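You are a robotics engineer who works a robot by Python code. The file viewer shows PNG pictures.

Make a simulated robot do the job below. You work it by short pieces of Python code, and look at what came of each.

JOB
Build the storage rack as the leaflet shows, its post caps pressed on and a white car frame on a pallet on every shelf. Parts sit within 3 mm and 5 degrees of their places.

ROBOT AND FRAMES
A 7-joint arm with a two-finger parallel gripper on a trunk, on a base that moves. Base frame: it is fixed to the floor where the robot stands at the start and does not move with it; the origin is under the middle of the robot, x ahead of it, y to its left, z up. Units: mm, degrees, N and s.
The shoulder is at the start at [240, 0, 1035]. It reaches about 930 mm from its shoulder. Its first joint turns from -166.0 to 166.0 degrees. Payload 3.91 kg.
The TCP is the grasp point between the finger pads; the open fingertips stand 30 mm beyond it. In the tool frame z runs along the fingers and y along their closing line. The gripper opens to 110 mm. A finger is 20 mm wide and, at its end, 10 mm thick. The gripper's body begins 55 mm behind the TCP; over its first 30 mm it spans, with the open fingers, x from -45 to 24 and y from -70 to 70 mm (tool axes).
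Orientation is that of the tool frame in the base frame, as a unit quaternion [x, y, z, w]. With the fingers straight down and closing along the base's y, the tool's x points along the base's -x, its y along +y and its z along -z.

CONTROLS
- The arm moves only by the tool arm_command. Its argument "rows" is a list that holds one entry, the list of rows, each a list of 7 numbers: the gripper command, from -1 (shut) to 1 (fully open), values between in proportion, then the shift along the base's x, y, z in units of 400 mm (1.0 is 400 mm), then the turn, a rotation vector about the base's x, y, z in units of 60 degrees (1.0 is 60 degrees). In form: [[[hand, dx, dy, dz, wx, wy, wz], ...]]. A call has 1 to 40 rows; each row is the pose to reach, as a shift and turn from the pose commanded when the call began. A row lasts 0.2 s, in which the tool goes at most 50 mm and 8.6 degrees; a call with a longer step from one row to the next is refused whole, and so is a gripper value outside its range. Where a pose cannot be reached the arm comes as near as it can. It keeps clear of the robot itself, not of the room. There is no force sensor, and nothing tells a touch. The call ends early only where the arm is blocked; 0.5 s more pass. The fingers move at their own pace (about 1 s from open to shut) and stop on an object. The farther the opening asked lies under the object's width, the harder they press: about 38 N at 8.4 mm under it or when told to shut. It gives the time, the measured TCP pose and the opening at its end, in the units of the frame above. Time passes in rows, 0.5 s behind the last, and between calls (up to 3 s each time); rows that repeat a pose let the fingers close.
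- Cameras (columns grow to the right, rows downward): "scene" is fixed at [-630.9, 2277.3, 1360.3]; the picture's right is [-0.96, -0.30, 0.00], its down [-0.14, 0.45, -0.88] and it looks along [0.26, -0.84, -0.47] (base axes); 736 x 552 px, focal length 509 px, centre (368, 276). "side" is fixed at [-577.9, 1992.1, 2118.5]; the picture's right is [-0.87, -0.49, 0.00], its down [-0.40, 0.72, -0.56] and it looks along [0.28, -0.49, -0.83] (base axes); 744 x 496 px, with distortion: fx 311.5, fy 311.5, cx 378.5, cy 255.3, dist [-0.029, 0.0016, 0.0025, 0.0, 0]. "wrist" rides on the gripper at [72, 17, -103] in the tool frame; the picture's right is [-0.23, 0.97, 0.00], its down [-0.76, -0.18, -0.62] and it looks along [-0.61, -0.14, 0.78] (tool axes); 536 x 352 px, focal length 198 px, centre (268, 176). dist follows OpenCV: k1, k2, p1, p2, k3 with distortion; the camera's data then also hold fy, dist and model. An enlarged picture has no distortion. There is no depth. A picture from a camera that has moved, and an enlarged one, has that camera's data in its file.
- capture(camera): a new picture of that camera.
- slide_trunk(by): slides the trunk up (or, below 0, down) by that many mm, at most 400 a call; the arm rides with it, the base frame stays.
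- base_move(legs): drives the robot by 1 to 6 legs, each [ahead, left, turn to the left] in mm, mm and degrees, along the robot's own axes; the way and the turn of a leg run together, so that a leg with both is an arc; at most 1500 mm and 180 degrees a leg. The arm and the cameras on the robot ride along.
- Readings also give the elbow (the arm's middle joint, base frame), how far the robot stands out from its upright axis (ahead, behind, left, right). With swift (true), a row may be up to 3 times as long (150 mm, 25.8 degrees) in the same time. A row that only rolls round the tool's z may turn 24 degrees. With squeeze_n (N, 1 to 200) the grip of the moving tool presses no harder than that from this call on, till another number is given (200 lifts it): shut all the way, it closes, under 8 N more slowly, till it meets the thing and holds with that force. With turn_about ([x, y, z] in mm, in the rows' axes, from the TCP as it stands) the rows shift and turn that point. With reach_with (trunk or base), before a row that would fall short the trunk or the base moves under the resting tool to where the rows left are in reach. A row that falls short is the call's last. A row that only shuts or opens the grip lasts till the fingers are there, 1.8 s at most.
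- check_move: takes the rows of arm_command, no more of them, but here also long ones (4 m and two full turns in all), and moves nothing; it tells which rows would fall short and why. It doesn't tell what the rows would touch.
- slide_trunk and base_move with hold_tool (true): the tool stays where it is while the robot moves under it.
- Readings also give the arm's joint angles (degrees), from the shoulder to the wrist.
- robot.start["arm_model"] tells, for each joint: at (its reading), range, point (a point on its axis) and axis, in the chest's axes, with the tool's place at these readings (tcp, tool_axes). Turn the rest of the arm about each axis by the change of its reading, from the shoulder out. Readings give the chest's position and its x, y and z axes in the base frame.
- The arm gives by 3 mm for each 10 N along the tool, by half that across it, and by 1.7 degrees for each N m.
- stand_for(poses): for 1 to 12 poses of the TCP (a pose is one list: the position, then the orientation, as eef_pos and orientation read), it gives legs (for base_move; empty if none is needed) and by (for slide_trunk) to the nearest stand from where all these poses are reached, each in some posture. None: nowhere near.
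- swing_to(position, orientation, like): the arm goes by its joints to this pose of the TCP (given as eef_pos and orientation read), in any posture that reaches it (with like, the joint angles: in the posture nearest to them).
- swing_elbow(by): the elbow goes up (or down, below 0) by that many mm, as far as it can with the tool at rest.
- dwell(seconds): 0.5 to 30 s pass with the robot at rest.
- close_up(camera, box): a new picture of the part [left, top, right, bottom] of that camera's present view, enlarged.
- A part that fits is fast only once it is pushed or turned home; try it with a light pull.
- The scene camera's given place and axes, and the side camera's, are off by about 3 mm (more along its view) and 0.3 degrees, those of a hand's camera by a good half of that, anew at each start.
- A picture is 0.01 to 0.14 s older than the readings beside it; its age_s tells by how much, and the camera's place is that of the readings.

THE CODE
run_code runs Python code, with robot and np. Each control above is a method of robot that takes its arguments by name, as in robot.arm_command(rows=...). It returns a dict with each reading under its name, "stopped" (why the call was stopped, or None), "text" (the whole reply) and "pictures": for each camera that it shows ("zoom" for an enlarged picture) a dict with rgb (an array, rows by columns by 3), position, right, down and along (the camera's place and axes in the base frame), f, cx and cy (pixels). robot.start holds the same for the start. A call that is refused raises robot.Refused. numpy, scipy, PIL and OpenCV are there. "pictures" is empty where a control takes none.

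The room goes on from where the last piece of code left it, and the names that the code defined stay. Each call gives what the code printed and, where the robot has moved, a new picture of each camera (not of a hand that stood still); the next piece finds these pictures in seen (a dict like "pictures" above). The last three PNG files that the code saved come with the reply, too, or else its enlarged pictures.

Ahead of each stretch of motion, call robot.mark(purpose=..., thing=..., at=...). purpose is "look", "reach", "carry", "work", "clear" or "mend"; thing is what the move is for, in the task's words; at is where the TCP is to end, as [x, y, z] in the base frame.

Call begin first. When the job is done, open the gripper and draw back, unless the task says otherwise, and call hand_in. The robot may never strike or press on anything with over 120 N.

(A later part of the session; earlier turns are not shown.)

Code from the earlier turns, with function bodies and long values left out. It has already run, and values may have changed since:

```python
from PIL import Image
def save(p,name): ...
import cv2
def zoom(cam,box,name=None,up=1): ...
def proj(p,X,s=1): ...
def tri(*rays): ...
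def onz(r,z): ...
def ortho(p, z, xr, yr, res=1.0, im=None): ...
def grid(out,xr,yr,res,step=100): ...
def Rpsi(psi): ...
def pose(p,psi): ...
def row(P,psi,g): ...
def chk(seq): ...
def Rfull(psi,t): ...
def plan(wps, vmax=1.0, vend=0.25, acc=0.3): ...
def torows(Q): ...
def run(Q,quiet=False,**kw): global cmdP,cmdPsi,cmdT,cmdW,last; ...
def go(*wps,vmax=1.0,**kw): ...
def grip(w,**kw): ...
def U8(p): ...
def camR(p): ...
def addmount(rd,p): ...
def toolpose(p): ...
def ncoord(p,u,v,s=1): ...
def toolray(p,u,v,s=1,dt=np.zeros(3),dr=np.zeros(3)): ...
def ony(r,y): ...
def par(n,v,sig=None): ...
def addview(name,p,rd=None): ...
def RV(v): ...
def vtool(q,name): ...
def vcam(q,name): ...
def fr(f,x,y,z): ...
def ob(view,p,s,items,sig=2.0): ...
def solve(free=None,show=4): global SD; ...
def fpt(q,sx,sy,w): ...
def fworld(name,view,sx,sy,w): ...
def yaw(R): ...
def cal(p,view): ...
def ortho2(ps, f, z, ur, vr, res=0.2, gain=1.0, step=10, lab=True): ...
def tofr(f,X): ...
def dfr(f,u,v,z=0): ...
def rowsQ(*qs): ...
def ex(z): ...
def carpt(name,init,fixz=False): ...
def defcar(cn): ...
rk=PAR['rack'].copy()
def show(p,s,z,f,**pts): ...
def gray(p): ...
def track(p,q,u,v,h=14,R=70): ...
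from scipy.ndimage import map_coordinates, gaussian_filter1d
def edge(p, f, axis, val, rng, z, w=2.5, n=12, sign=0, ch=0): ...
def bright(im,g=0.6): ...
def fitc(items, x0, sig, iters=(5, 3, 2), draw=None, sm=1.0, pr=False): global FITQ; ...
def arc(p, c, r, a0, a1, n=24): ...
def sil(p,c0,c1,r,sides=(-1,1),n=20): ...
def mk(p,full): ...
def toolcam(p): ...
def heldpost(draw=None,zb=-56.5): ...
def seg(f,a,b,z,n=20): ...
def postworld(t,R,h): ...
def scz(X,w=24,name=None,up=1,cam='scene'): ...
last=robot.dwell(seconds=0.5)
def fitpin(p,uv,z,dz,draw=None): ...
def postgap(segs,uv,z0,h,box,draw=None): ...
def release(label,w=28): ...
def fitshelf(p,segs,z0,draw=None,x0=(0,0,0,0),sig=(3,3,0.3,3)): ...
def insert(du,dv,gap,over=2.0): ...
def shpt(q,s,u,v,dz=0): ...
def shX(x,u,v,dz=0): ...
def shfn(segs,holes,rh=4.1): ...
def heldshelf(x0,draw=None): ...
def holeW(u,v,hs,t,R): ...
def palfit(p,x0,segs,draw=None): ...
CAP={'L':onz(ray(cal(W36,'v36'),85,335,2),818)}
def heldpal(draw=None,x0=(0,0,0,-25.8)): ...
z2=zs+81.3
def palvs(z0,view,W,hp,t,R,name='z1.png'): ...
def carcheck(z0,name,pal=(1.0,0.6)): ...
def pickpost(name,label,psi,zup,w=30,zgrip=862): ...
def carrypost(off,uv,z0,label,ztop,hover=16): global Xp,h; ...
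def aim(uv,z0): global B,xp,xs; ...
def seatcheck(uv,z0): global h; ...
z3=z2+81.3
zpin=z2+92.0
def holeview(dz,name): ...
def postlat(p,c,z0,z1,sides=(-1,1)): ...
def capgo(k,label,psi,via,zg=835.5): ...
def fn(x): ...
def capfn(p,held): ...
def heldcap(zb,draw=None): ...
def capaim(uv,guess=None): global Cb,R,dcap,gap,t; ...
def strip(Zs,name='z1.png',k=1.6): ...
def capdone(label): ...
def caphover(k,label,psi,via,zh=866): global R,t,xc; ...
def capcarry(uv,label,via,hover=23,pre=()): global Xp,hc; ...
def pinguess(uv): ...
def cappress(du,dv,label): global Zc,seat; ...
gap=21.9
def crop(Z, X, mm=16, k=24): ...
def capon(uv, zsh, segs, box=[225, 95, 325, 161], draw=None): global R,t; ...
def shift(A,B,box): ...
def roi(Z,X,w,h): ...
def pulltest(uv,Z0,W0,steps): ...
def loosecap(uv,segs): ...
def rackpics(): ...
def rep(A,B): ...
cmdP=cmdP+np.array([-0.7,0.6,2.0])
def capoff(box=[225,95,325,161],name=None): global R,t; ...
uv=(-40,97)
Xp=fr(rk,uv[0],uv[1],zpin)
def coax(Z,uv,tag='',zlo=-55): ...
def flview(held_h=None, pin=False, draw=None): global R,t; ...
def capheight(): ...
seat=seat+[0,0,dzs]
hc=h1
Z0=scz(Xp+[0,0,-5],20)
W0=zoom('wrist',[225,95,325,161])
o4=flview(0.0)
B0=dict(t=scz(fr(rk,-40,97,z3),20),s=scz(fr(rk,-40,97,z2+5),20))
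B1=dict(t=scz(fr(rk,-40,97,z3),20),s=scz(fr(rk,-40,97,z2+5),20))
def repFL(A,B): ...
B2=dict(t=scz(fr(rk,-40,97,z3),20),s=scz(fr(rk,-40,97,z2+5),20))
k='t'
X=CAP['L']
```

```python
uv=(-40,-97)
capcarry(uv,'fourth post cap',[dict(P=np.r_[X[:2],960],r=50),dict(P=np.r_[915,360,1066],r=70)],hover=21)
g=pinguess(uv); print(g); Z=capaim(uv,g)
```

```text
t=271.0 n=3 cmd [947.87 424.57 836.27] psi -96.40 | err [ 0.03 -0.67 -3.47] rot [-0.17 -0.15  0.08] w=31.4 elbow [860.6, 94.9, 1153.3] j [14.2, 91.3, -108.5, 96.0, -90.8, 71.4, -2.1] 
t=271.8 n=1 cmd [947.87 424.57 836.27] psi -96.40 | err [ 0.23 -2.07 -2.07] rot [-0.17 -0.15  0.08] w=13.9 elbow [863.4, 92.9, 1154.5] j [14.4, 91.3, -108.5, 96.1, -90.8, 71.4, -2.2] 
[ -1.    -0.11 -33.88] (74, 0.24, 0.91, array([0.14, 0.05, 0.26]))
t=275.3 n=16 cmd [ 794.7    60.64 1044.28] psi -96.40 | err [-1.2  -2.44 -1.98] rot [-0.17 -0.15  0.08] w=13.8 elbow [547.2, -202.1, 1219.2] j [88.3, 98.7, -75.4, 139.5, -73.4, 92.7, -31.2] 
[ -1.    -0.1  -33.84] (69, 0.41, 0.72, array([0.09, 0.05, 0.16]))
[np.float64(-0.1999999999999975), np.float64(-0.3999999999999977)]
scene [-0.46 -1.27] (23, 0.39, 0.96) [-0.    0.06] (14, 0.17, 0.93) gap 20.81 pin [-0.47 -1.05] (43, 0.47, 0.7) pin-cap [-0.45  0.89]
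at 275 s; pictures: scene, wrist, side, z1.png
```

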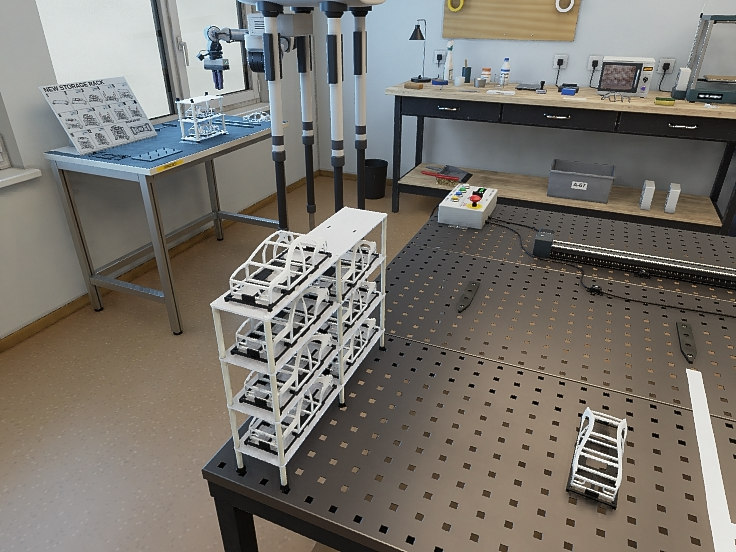

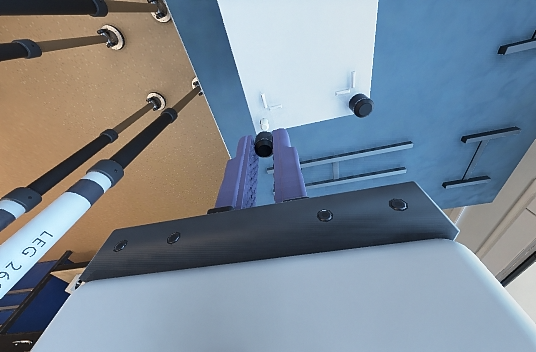

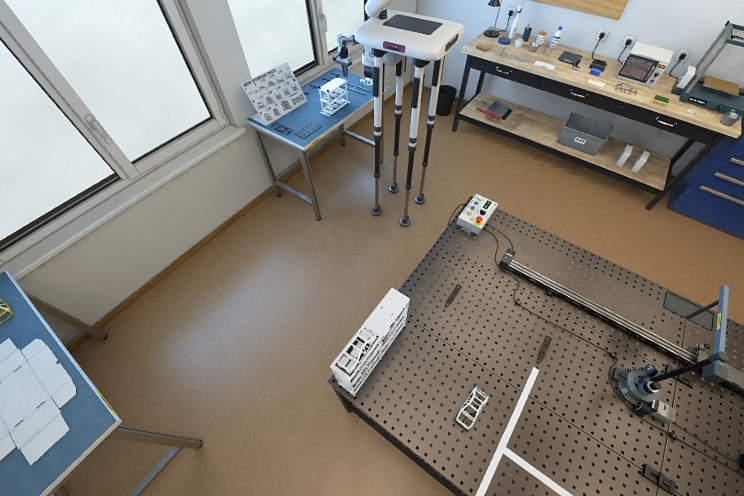

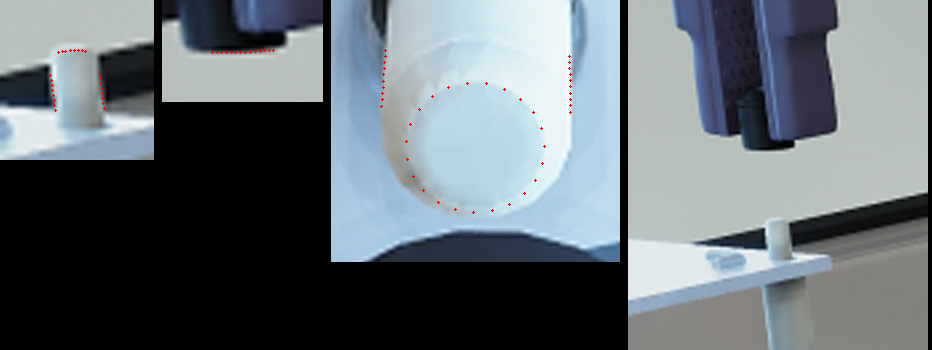

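```python
P1=cmdP+dfr(rk,-0.45,1.0); seat=np.r_[P1[:2],cmdP[2]-(gap-0.4+11)]; print(seat)
go(dict(P=P1+[0,0,-14],v=0.25,r=2),dict(P=seat+[0,0,1.5],v=0.09))
Zc=[scz(Xp+[0,0,-5],20)]
assert last['eef_pos'][2]<z3-hc[2]+4
robot.mark(purpose='work',thing='fourth post cap',at=[float(Xp[0]),float(Xp[1]),float(z3-hc[2])])
go(dict(P=seat+[0,0,-9],v=0.08))
h1=heldcap(hc[2]); dzs=hc[2]-h1[2]; seat=seat+[0,0,dzs]; hc=h1
run(rowsQ((seat+[0,0,-4],0),(seat,0)))
Z0=scz(Xp+[0,0,-5],20); W0=zoom('wrist',[225,95,325,161])
pulltest(uv,Z0,W0,[1.5,2.3,3.0])
```

```text
[ 794.37   61.68 1012.87]
t=276.6 n=5 cmd [ 794.37   61.68 1014.37] psi -96.40 | err [-1.07 -1.18 -1.87] rot [-0.17 -0.15  0.08] w=13.8 elbow [550.6, -205.0, 1206.5] j [88.0, 97.0, -80.3, 140.6, -78.1, 90.7, -30.6] 
t=277.5 n=3 cmd [ 794.37   61.68 1003.87] psi -96.40 | err [-0.37 -1.88  5.83] rot [ 0.06 -0.41 -0.24] w=13.9 elbow [551.1, -207.5, 1203.7] j [88.1, 96.7, -80.9, 140.8, -79.0, 90.3, -30.4] 
[ -1.21  -0.09 -33.08] (75, 0.54, 0.61, array([0.15, 0.06, 0.29]))
t=278.2 n=2 cmd [ 794.37   61.68 1012.11] psi -96.40 | err [-0.87 -2.08 -2.21] rot [-0.01 -0.16 -0.08] w=13.8 elbow [548.5, -208.6, 1205.3] j [88.2, 96.9, -80.6, 140.9, -78.5, 90.4, -30.5] 
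t=278.5 n=1 cmd [ 794.37   61.68 1013.61] psi -96.40 | err [-0.87 -0.38 -2.81] rot [-0.09 -0.08 -0.08] w=13.8 elbow [548.5, -208.6, 1205.3] j [88.2, 96.9, -80.6, 140.9, -78.5, 90.5, -30.5] 
dz 1.5 finger rise 0.15 shelf rise 0.20 wrist px [ 7.06 -3.66]
t=279.0 n=1 cmd [ 794.37   61.68 1014.41] psi -96.40 | err [-1.77 -1.98 -1.61] rot [-0.09 -0.08  0.08] w=13.8 elbow [548.8, -209.4, 1206.9] j [88.2, 97.0, -80.4, 140.8, -78.3, 90.5, -30.6] 
dz 2.3 finger rise 1.06 shelf rise 0.24 wrist px [ 7.15 -6.54]
at 279 s; pictures: scene, wrist, side, z1.png
```

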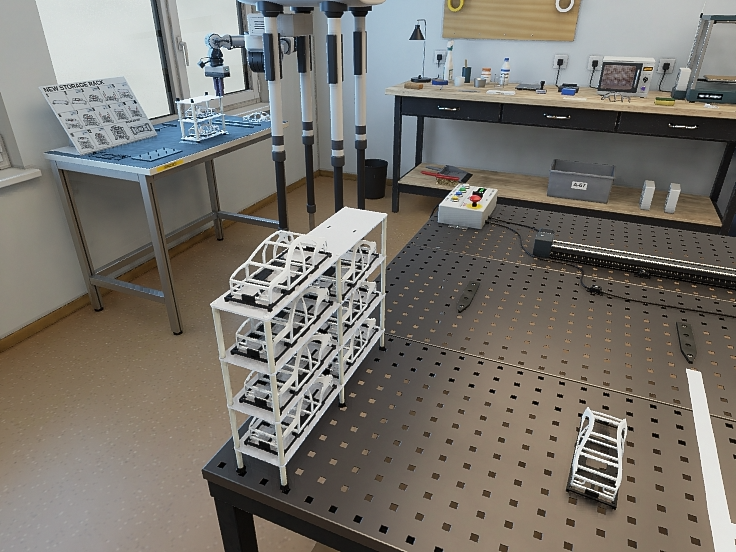

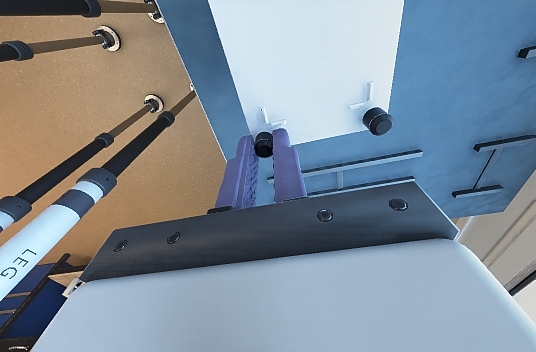

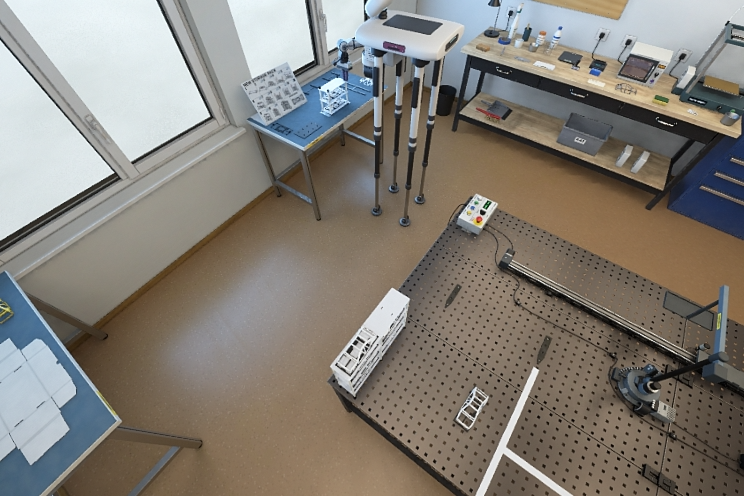

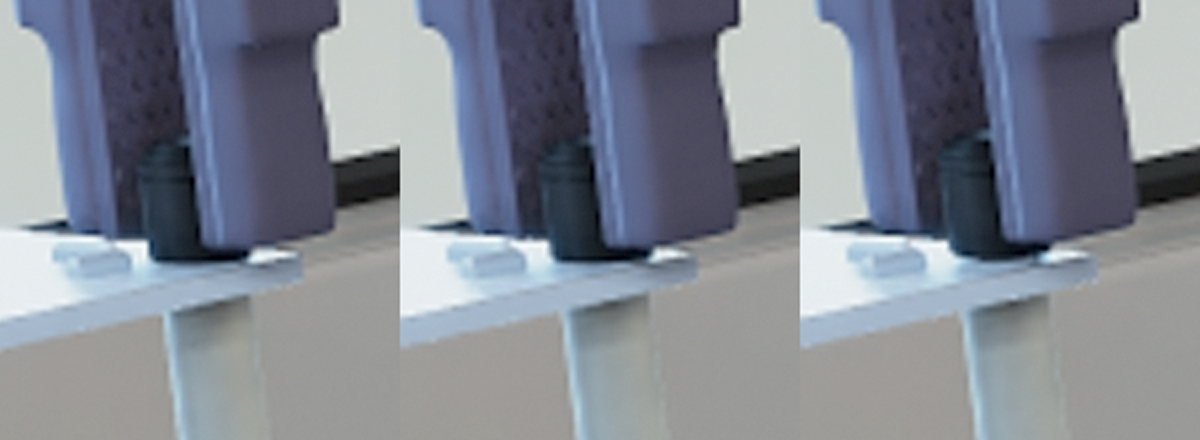

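```python
Zl=scz(fr(rk,0,107,940),36); Zr_=scz(fr(rk,-40,-60,940),36)
def edgez(Z,a,b,z,sm=1.2):
    x=fitc([(Z,lambda x:[seg(rk,a,b,z+x[0])])],[0],[3],iters=(6,4,3),sm=sm); return round(float(x[0]),2),FITQ[1:3]
def seamz(Z,uv,z):
    g=cv2.GaussianBlur(gray(Z).astype(np.float32),(0,0),0.8); ds=np.arange(-3,3,0.05); pr=[]
    for d in ds:
        q=proj(Z,arc(Z,fr(rk,*uv,z+d),6.5,-50,50,30)); pr.append(map_coordinates(g,[q[:,1]-.5,q[:,0]-.5],order=1).mean())
    return round(float(ds[np.argmin(pr)]),2)
for nm,z in (('top',z3),('mid',z2)):
    print(nm,'left edge underside  back',edgez(Zl,(12,107.1),(30,107.1),z-4),'front',edgez(Zl,(-30,107.1),(-12,107.1),z-4))
    print(nm,'front edge underside left',edgez(Zl,(-50,60),(-50,85),z-4),'right',edgez(Zr_,(-50,-80),(-50,-55),z-4))
print('seams BL',seamz(Zl,(40,97),z2+12),'FL',seamz(Zl,(-40,97),z2+12),'FR',seamz(Zr_,(-40,-97),z2+12))
Image.fromarray(cv2.resize(U8(Zl),None,fx=2,fy=2,interpolation=cv2.INTER_CUBIC)).save('z1.png')
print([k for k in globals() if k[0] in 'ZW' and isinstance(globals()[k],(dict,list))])
```

```text
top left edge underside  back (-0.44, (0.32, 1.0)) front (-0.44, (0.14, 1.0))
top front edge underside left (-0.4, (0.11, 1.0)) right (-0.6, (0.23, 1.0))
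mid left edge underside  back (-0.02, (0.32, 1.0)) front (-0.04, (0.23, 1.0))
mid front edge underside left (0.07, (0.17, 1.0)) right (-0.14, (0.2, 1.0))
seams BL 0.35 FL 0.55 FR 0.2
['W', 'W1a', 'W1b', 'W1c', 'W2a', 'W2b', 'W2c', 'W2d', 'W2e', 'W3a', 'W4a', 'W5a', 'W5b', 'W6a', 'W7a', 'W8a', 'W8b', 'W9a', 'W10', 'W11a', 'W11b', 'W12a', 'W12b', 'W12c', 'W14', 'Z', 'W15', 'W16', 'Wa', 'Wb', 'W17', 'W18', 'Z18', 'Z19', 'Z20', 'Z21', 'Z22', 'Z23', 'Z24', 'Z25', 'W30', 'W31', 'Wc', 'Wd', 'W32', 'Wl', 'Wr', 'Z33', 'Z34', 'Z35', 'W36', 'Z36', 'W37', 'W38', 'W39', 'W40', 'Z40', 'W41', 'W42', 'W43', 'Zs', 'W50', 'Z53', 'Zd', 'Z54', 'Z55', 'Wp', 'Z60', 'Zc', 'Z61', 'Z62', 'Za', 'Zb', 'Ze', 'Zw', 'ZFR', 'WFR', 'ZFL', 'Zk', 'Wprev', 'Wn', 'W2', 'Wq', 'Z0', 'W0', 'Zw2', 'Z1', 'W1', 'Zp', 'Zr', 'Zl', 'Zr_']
at 279 s; pictures: z1.png
```

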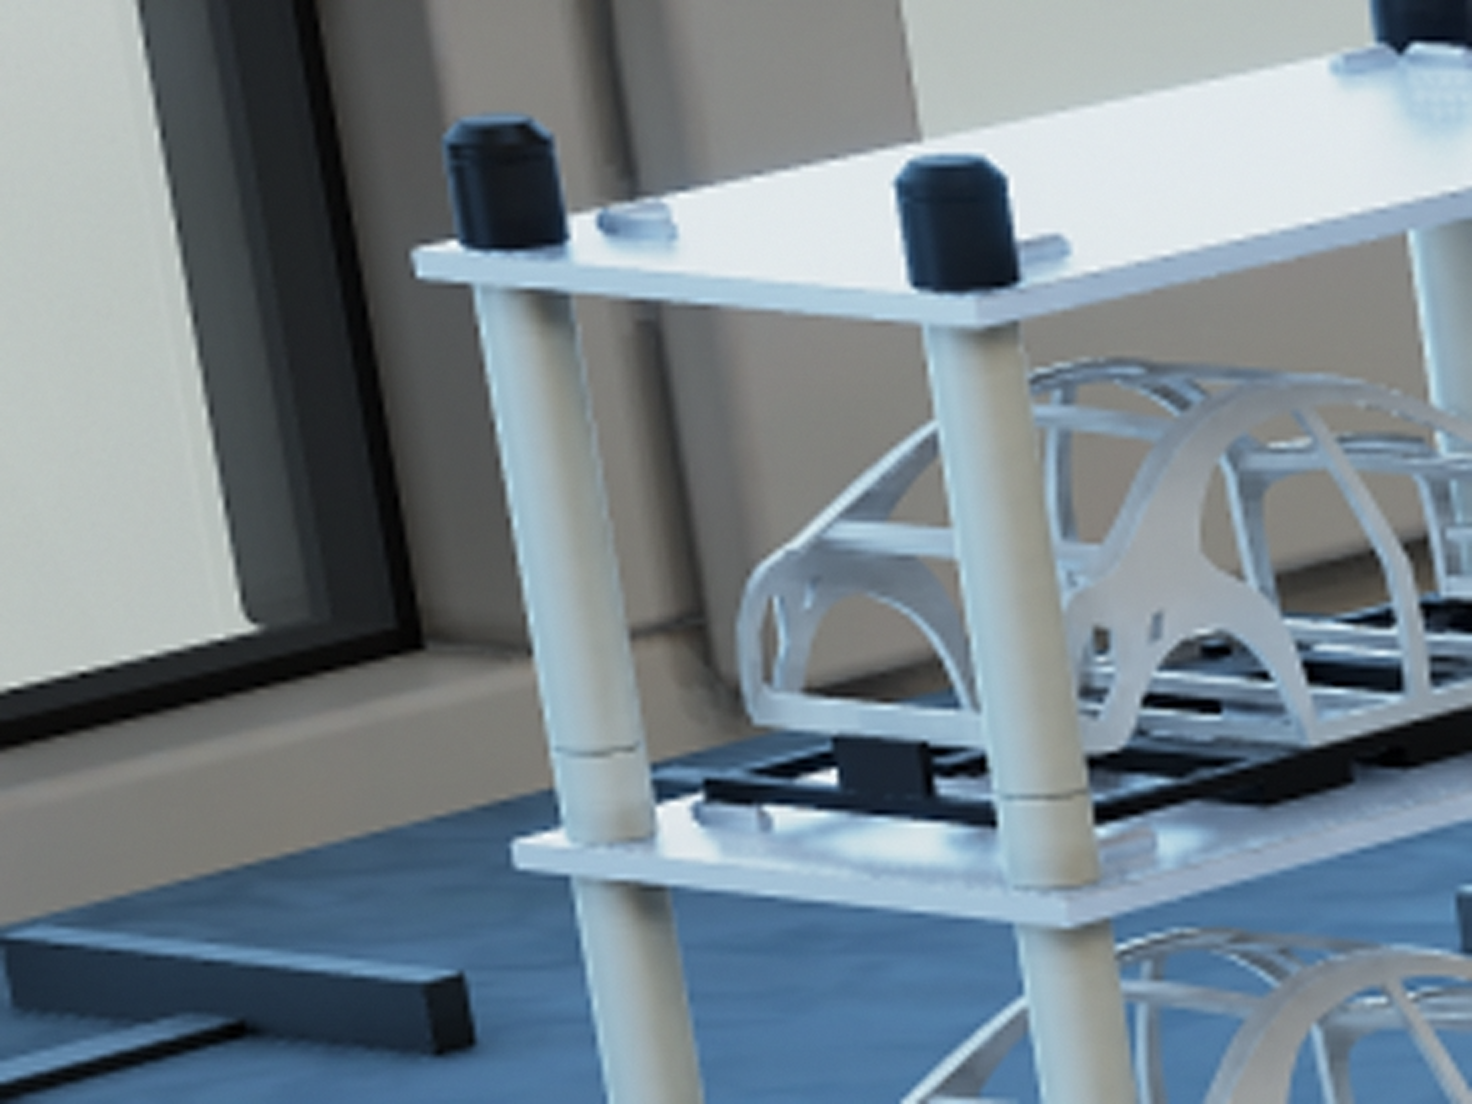

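```python
def sheet(names,fn,w=380,cols=4):
    ims=[]
    for n in names:
        v=globals()[n]
        if isinstance(v,list): v=v[0]
        if not isinstance(v,dict) or 'rgb' not in v: continue
        im=U8(v).copy(); im=cv2.resize(im,(w,int(w*0.7)),interpolation=cv2.INTER_AREA); cv2.putText(im,n,(5,18),0,0.6,(255,0,0),2); ims.append(im)
    while len(ims)%cols: ims.append(ims[0]*0)
    Image.fromarray(np.vstack([np.hstack(ims[i:i+cols]) for i in range(0,len(ims),cols)])).save(fn)
sheet(['W14','W15','W16','W17','W18','Z18','Z19','Z20','Z21','Z22','Z23','Z24','Z25','W30','W31','W32'],'z1.png')
sheet(['W36','W37','W38','W39','W40','Z40','W41','W42','W43','W50','Z53','Z54','Z55','Z60','Z61','Z62'],'z2.png')
```

```text
at 279 s; pictures: z1.png, z2.png
```

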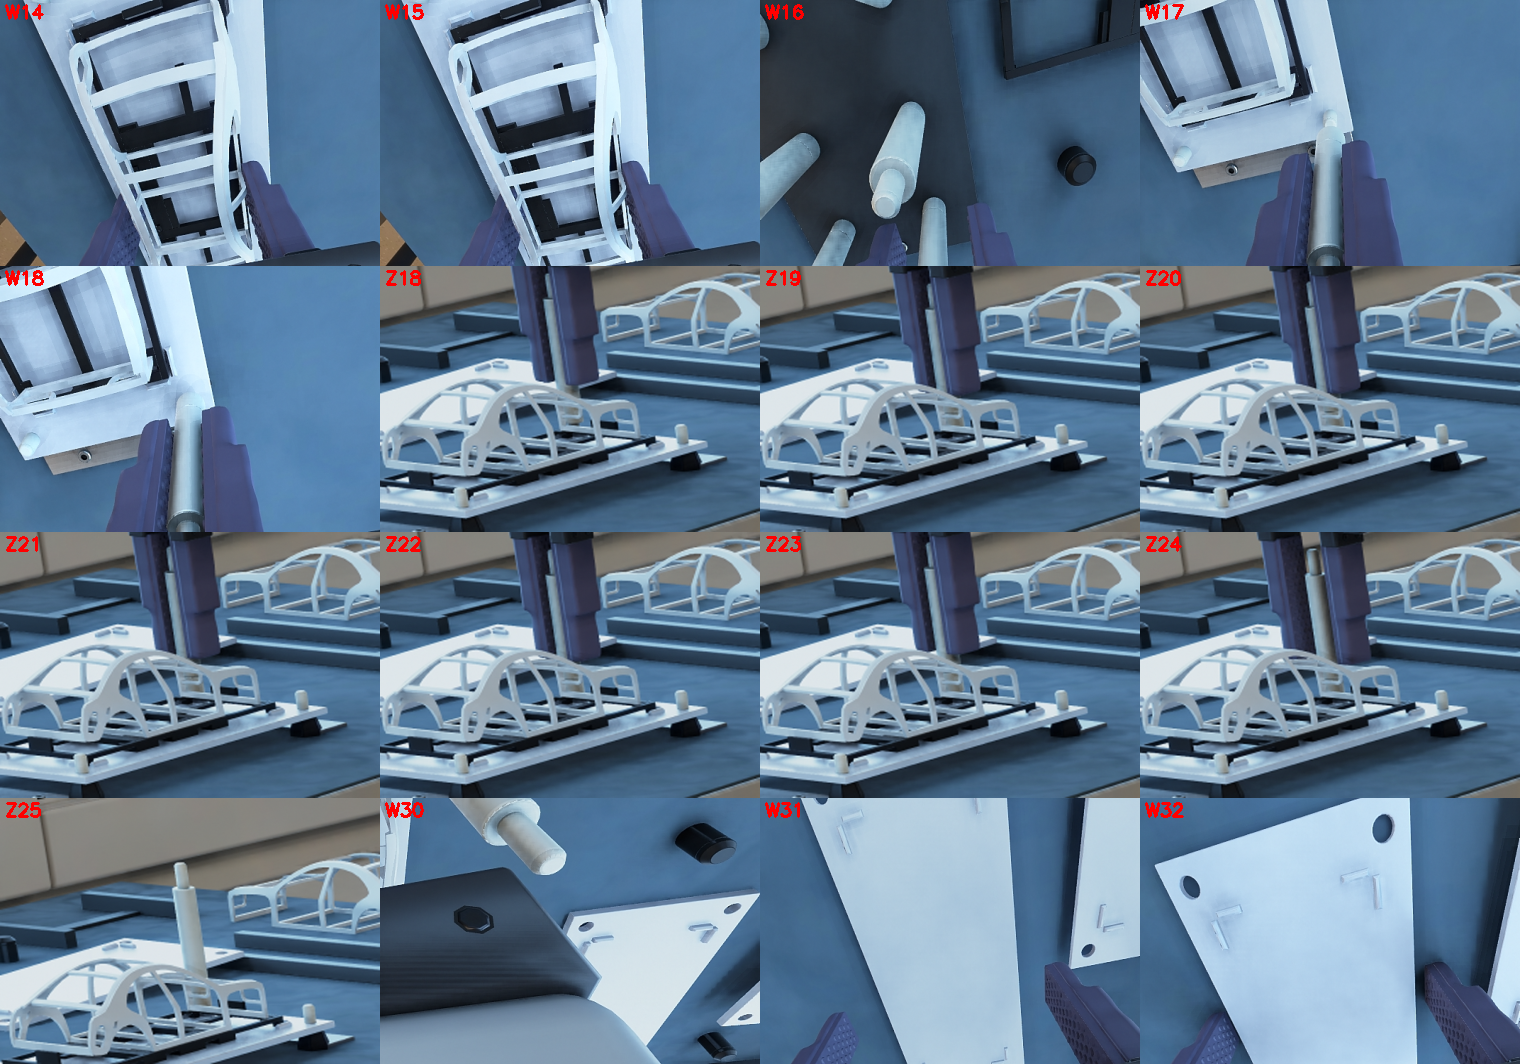

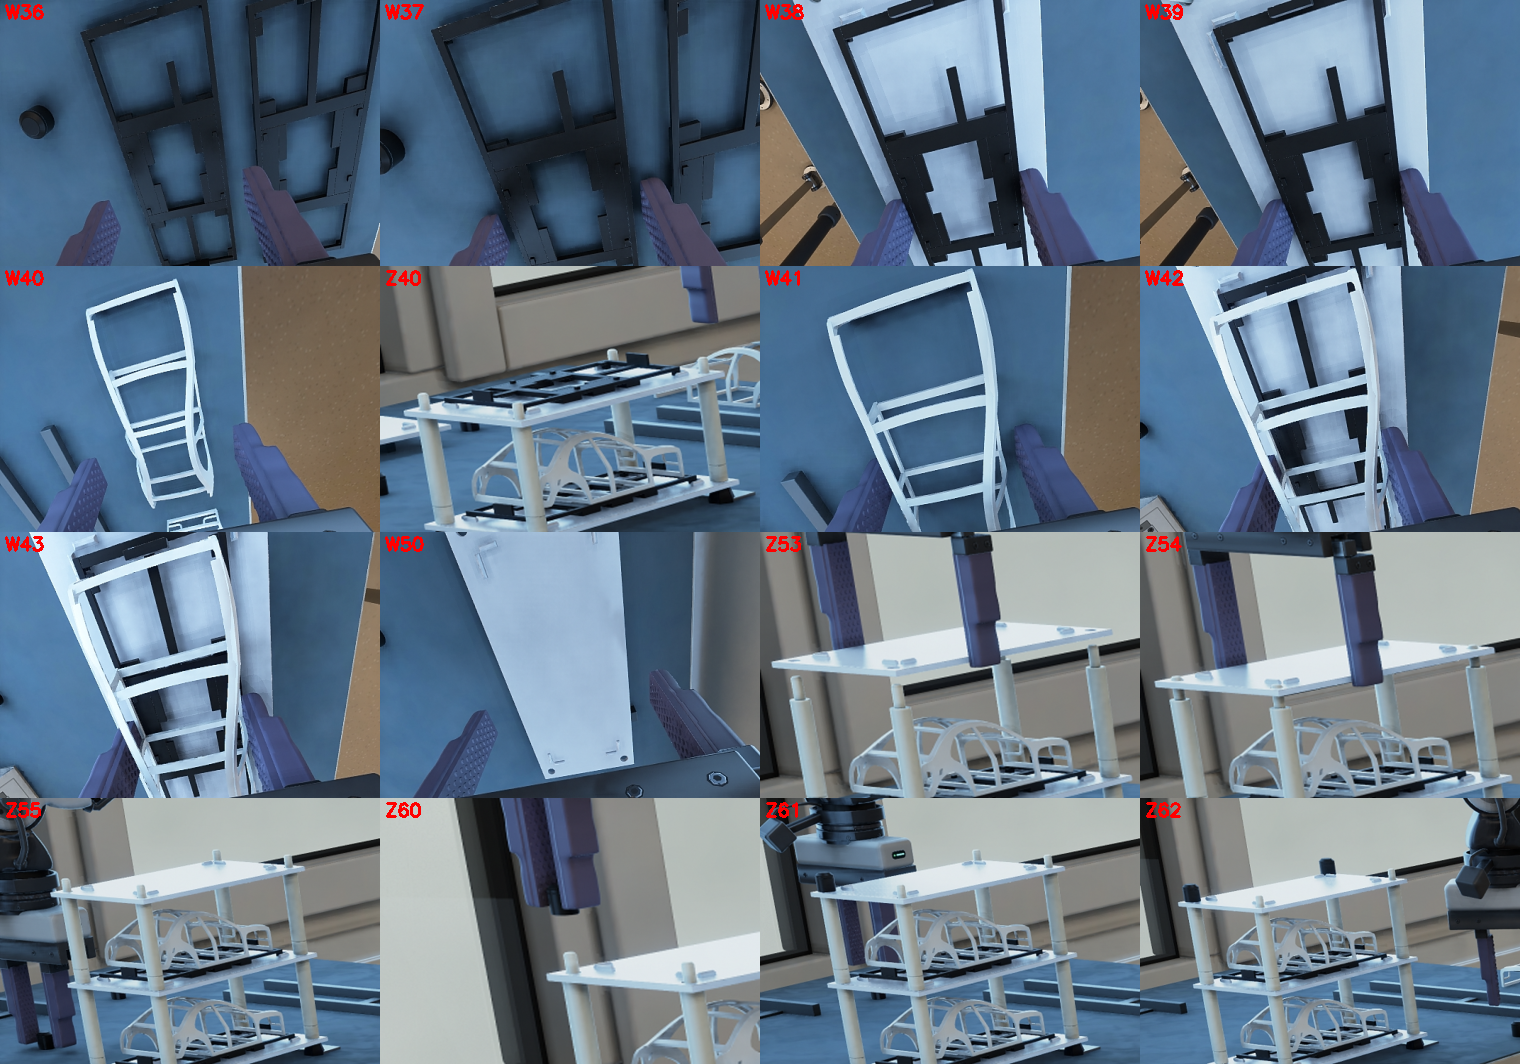

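```python
run(rowsQ((seat+[0,0,-2],0),(seat+[0,0,-5],0),(seat+[0,0,-7],0)))
robot.mark(purpose='clear',thing='fourth post cap',at=[float(seat[0]),float(seat[1]),1040.0])
run(rowsQ((seat+[0,0,-3],0),(seat+[0,0,0],0),(seat+[0,0,0],26)))
seatFR=seat.copy()
Pb=np.r_[896.4,245.9,1014.3]
robot.mark(purpose='reach',thing='first post cap',at=[895.6,244.6,1012.4])
go(dict(P=np.r_[seat[:2],1044],r=12,v=0.5),dict(P=np.r_[Pb[:2],1044],r=10),dict(P=Pb+[0,0,14],v=0.2,r=2),dict(P=Pb+[0,0,4],v=0.1))
d=capoff(name='z2.png')
```

```text
t=279.8 n=3 cmd [ 794.37   61.68 1005.11] psi -96.40 | err [-0.17 -2.18  5.39] rot [-0.03 -0.49  0.08] w=13.8 elbow [549.0, -206.8, 1205.6] j [88.0, 96.8, -80.9, 140.8, -78.9, 90.3, -30.5] 
t=280.7 n=3 cmd [ 794.37   61.68 1012.11] psi -96.40 | err [-0.37 -1.98 -0.71] rot [-0.01 -0.16 -0.08] w=25.8 elbow [548.4, -206.2, 1204.8] j [88.2, 96.9, -80.6, 140.9, -78.5, 90.4, -30.5] 
t=283.3 n=11 cmd [ 896.4  245.9 1018.3] psi -96.40 | err [ 0.7 -1.  -1.6] rot [-0.01 -0.16 -0.08] w=25.8 elbow [762.5, -89.9, 1236.0] j [48.5, 102.8, -86.4, 122.6, -77.5, 86.1, -9.7] 
[895.52 245.03] (40, 0.16, 1.0, array([0.04, 0.04]))
cap - tcp [-1.23  0.95] [ 896.75  244.07 1016.74]
at 283 s; pictures: scene, wrist, side, z2.png
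```

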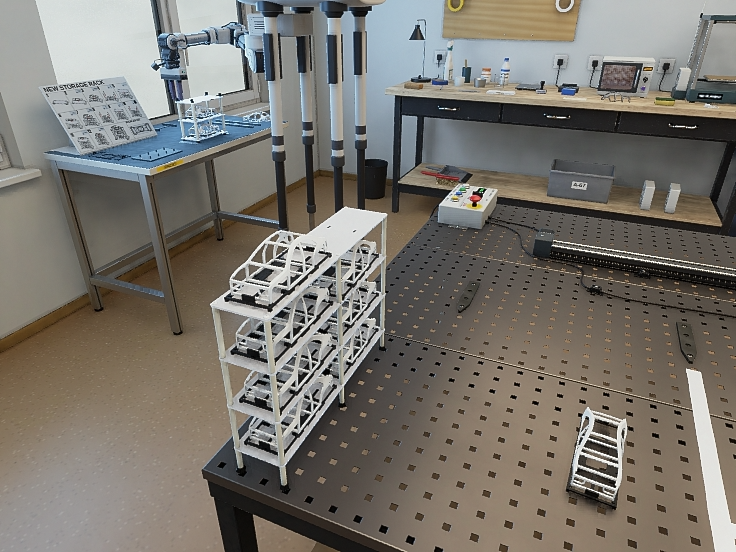

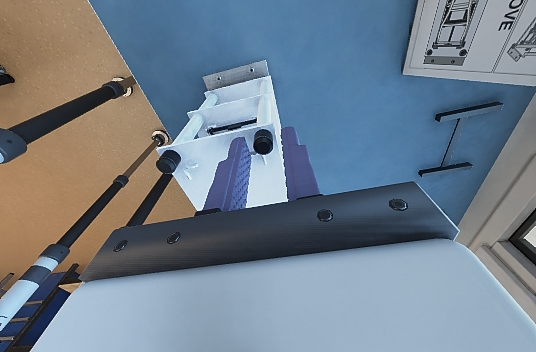

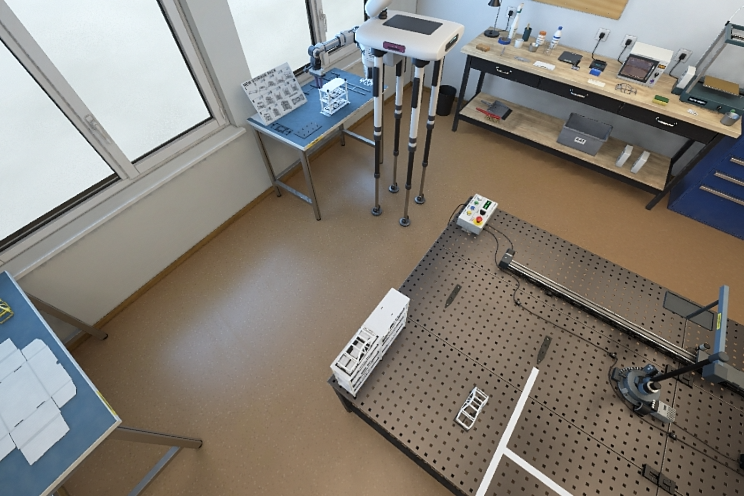

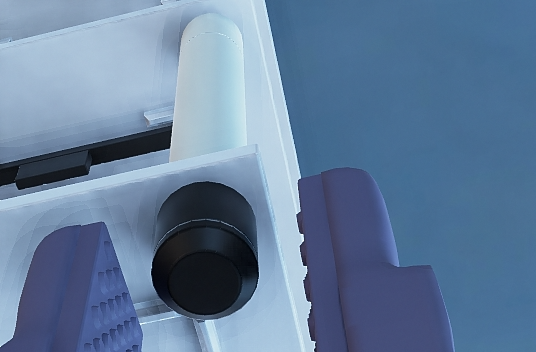

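```python
seat=Pb+[-0.9,0.7,0]
robot.mark(purpose='work',thing='first post cap',at=[895.6,244.8,1012.4])
run(rowsQ((seat+[0,0,1.5],25.8),(seat,25.8),(seat,0)),squeeze_n=8)
C0=dict(l=scz(fr(rk,0,107,940),36),r=scz(fr(rk,-40,-60,940),36))
run(rowsQ((seat+[0,0,1.5],0),(seat+[0,0,2.8],0)))
C1=dict(l=scz(fr(rk,0,107,940),36),r=scz(fr(rk,-40,-60,940),36))
def heights(C):
    Zl,Zr_=C['l'],C['r']
    print('top shelf: BL',edgez(Zl,(12,107.1),(30,107.1),z3-4)[0],'FL',edgez(Zl,(-30,107.1),(-12,107.1),z3-4)[0],edgez(Zl,(-50,60),(-50,85),z3-4)[0],'FR',edgez(Zr_,(-50,-80),(-50,-55),z3-4)[0],'| seams BL',seamz(Zl,(40,97),z2+12),'FL',seamz(Zl,(-40,97),z2+12),'FR',seamz(Zr_,(-40,-97),z2+12))
heights(C0); heights(C1)
Image.fromarray(cv2.resize(np.hstack([U8(C['l'])[20:480,180:600] for C in (C0,C1)]),None,fx=1.8,fy=1.8,interpolation=cv2.INTER_CUBIC)).save('z1.png')
```

```text
t=285.3 n=3 cmd [ 895.5  246.6 1014.3] psi -96.40 | err [-0.6 -1.9 -2.3] rot [-0.01 -0.16 -0.08] w=14.5 elbow [765.2, -90.9, 1236.4] j [48.5, 102.5, -86.9, 122.9, -78.0, 85.7, -9.5] 
t=286.2 n=2 cmd [ 895.5  246.6 1017.1] psi -96.40 | err [-0.1 -1.2 -2.9] rot [-0.01 -0.16 -0.08] w=14.4 elbow [757.0, -90.2, 1234.9] j [48.5, 102.7, -86.6, 122.8, -77.7, 85.9, -9.5] 
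top shelf: BL -0.47 FL -0.46 -0.37 FR -0.54 | seams BL 0.35 FL 0.55 FR 0.2
numpy/_core/fromnumeric.py:3860: RuntimeWarning: Mean of empty slice.
  return _methods._mean(a, axis=axis, dtype=dtype,
numpy/_core/_methods.py:144: RuntimeWarning: invalid value encountered in scalar divide
  ret = ret.dtype.type(ret / rcount)
code37:22: RuntimeWarning: Mean of empty slice.
  e=sol.fun[:-len(x)]; global FITQ; FITQ=(len(e),round(float(np.median(np.abs(e))),2),round(float((np.abs(e)<1).mean()),2),np.sqrt(np.diag(np.linalg.pinv(sol.jac.T@sol.jac))))
top shelf: BL 2.54 FL 0.0 2.19 FR -0.2 | seams BL 2.95 FL 0.55 FR 0.2
at 286 s; pictures: scene, wrist, side, z1.png
```

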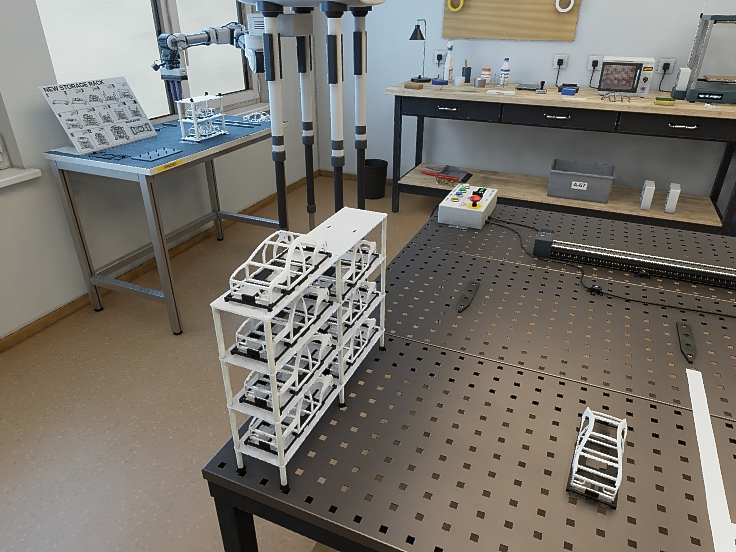

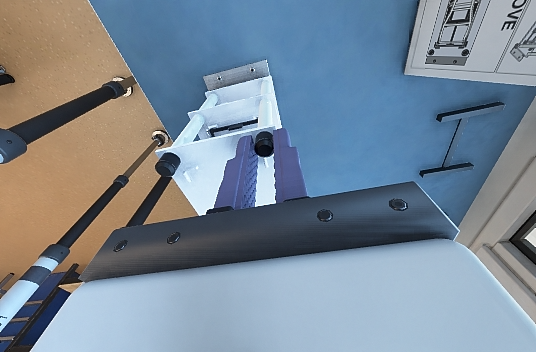

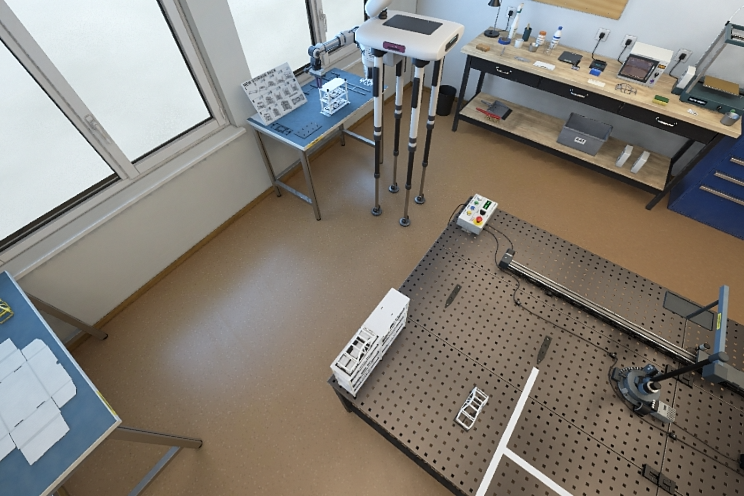

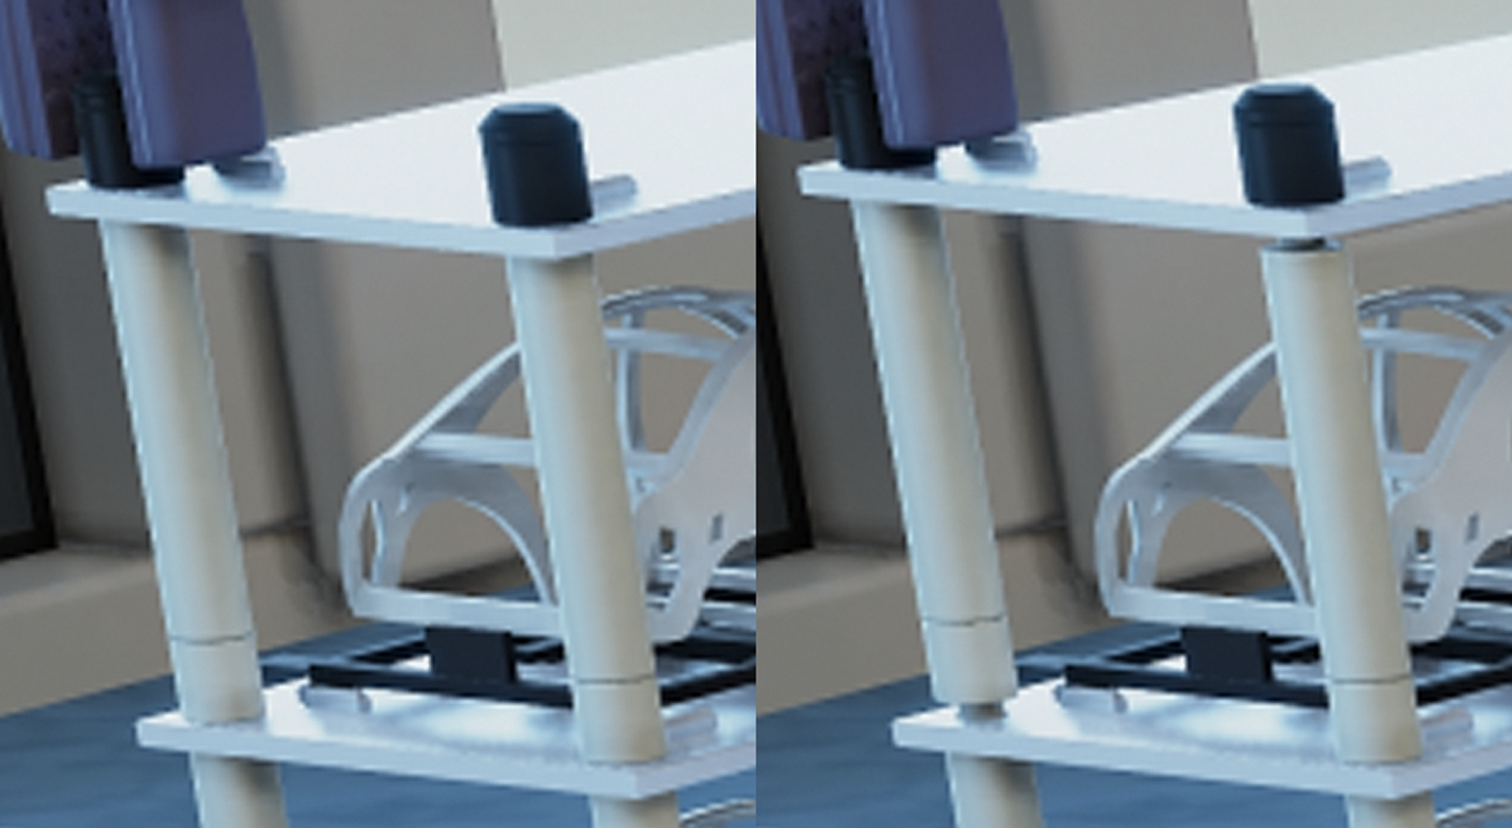

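```python
run(rowsQ((seat+[0,0,0.8],0),(seat+[0,0,-1.5],0)))
robot.mark(purpose='clear',thing='first post cap',at=[895.6,244.8,1040.0])
run(rowsQ((seat+[0,0,-0.5],0),(seat+[0,0,-0.5],26)))
uv=(-40,97); Xp=fr(rk,uv[0],uv[1],zpin)
robot.mark(purpose='mend',thing='third post cap',at=[815.5,254.5,1012.8])
Pf=np.r_[816.2,256.0,1014.8]
go(dict(P=np.r_[seat[:2],1040],r=8,v=0.4),dict(P=np.r_[Pf[:2],1040],r=8,v=0.6),dict(P=Pf+[0,0,12],v=0.2,r=2),dict(P=Pf,v=0.15))
d=capoff(name='z2.png')
C2=dict(l=scz(fr(rk,0,107,940),36),r=scz(fr(rk,-40,-60,940),36)); heights(C2)
```

```text
t=287.0 n=2 cmd [ 895.5  246.6 1012.8] psi -96.40 | err [-1.8 -3.  -0.7] rot [-0.01 -0.16 -0.08] w=14.4 elbow [760.7, -88.7, 1236.1] j [48.5, 102.5, -87.0, 123.1, -78.1, 85.7, -9.4] 
t=287.9 n=2 cmd [ 895.5  246.6 1013.8] psi -96.40 | err [-0.8 -1.9 -3. ] rot [-0.01 -0.16 -0.08] w=25.5 elbow [763.2, -93.9, 1233.3] j [48.5, 102.5, -87.0, 123.0, -78.1, 85.6, -9.4] 
t=289.9 n=8 cmd [ 816.2  256.  1014.8] psi -96.40 | err [-0.3 -1.7 -3.5] rot [-0.01 -0.16 -0.08] w=25.5 elbow [746.7, -100.8, 1247.6] j [50.9, 104.2, -84.3, 136.3, -76.2, 83.6, 1.6] 
[815.39 254.34] (40, 0.18, 1.0, array([0.04, 0.04]))
cap - tcp [0.05 0.52] [ 815.34  253.82 1011.2 ]
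top shelf: BL -0.46 FL -0.44 -0.48 FR -0.58 | seams BL 0.3 FL 0.5 FR 0.25
at 290 s; pictures: scene, wrist, side, z2.png
```

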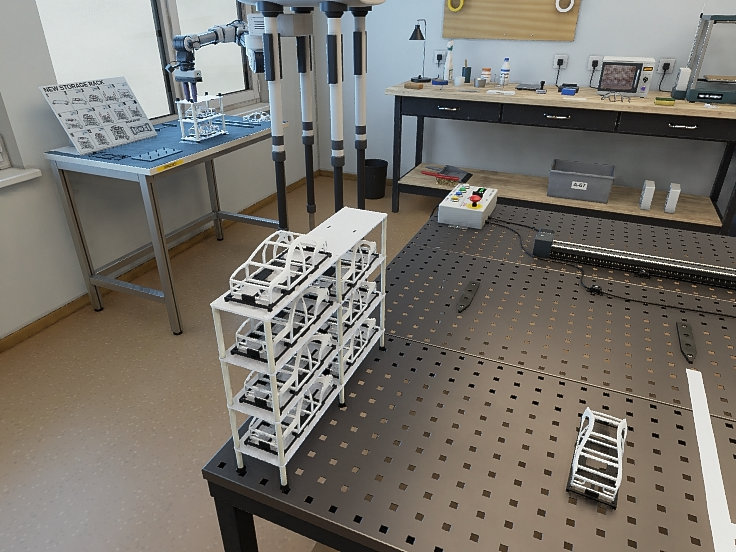

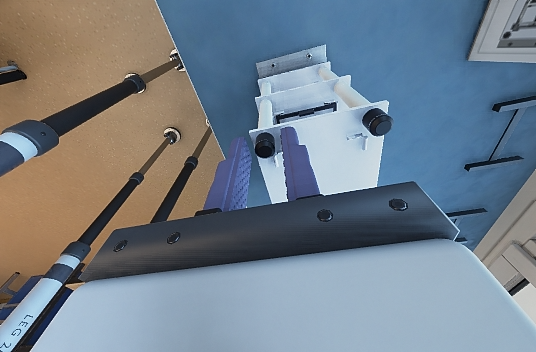

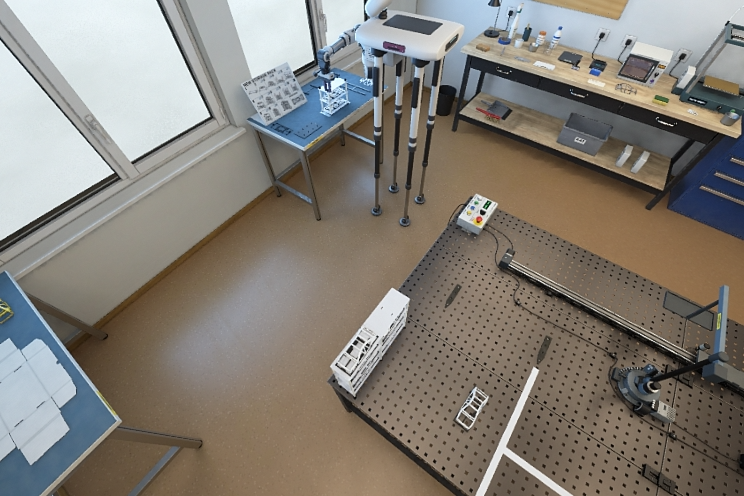

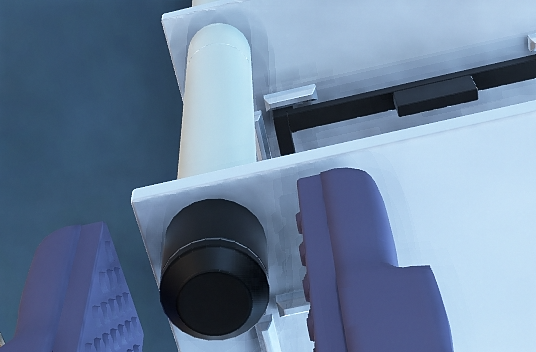

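```python
seat=Pf+[0,0.4,0.8]
run(rowsQ((seat,25.5),(seat,0)),squeeze_n=38)
go(dict(P=seat+[0,0,14],v=0.2,r=2),dict(P=seat+[0,0,115],v=0.9))
hc=heldcap(-34.3)
go(dict(P=seat+[0,0,38],v=0.8,r=2),dict(P=seat+[0,0,31],v=0.1))
g=pinguess(uv); Z=capaim(uv,g)
```

```text
t=290.8 n=2 cmd [ 816.2  256.4 1015.6] psi -96.40 | err [-0.6 -1.3 -2.5] rot [-0.01 -0.16 -0.08] w=13.6 elbow [750.8, -100.1, 1249.5] j [50.8, 104.3, -84.1, 136.3, -76.1, 83.7, 1.7] 
t=292.5 n=6 cmd [ 816.2  256.4 1130.6] psi -96.40 | err [-0.1 -2.7 -2.9] rot [-0.01 -0.16 -0.08] w=13.5 elbow [733.9, -94.7, 1295.0] j [52.5, 110.6, -67.5, 129.2, -60.2, 93.1, -2.2] 
[  0.61  -0.04 -34.53] (79, 0.45, 0.77, array([0.16, 0.07, 0.31]))
t=293.9 n=5 cmd [ 816.2  256.4 1046.6] psi -96.40 | err [-0.5  0.3 -1.2] rot [-0.01 -0.16 -0.08] w=13.5 elbow [740.7, -100.8, 1264.0] j [51.3, 106.4, -79.2, 134.9, -71.1, 85.9, 0.6] 
scene [-0.8  -1.05] (23, 0.24, 0.83) [-0.   -0.69] (14, 0.22, 1.0) gap 22.21 pin [0.46 0.54] (40, 0.25, 0.7) pin-cap [ 0.28 -1.17]
at 294 s; pictures: scene, wrist, side, z1.png
```

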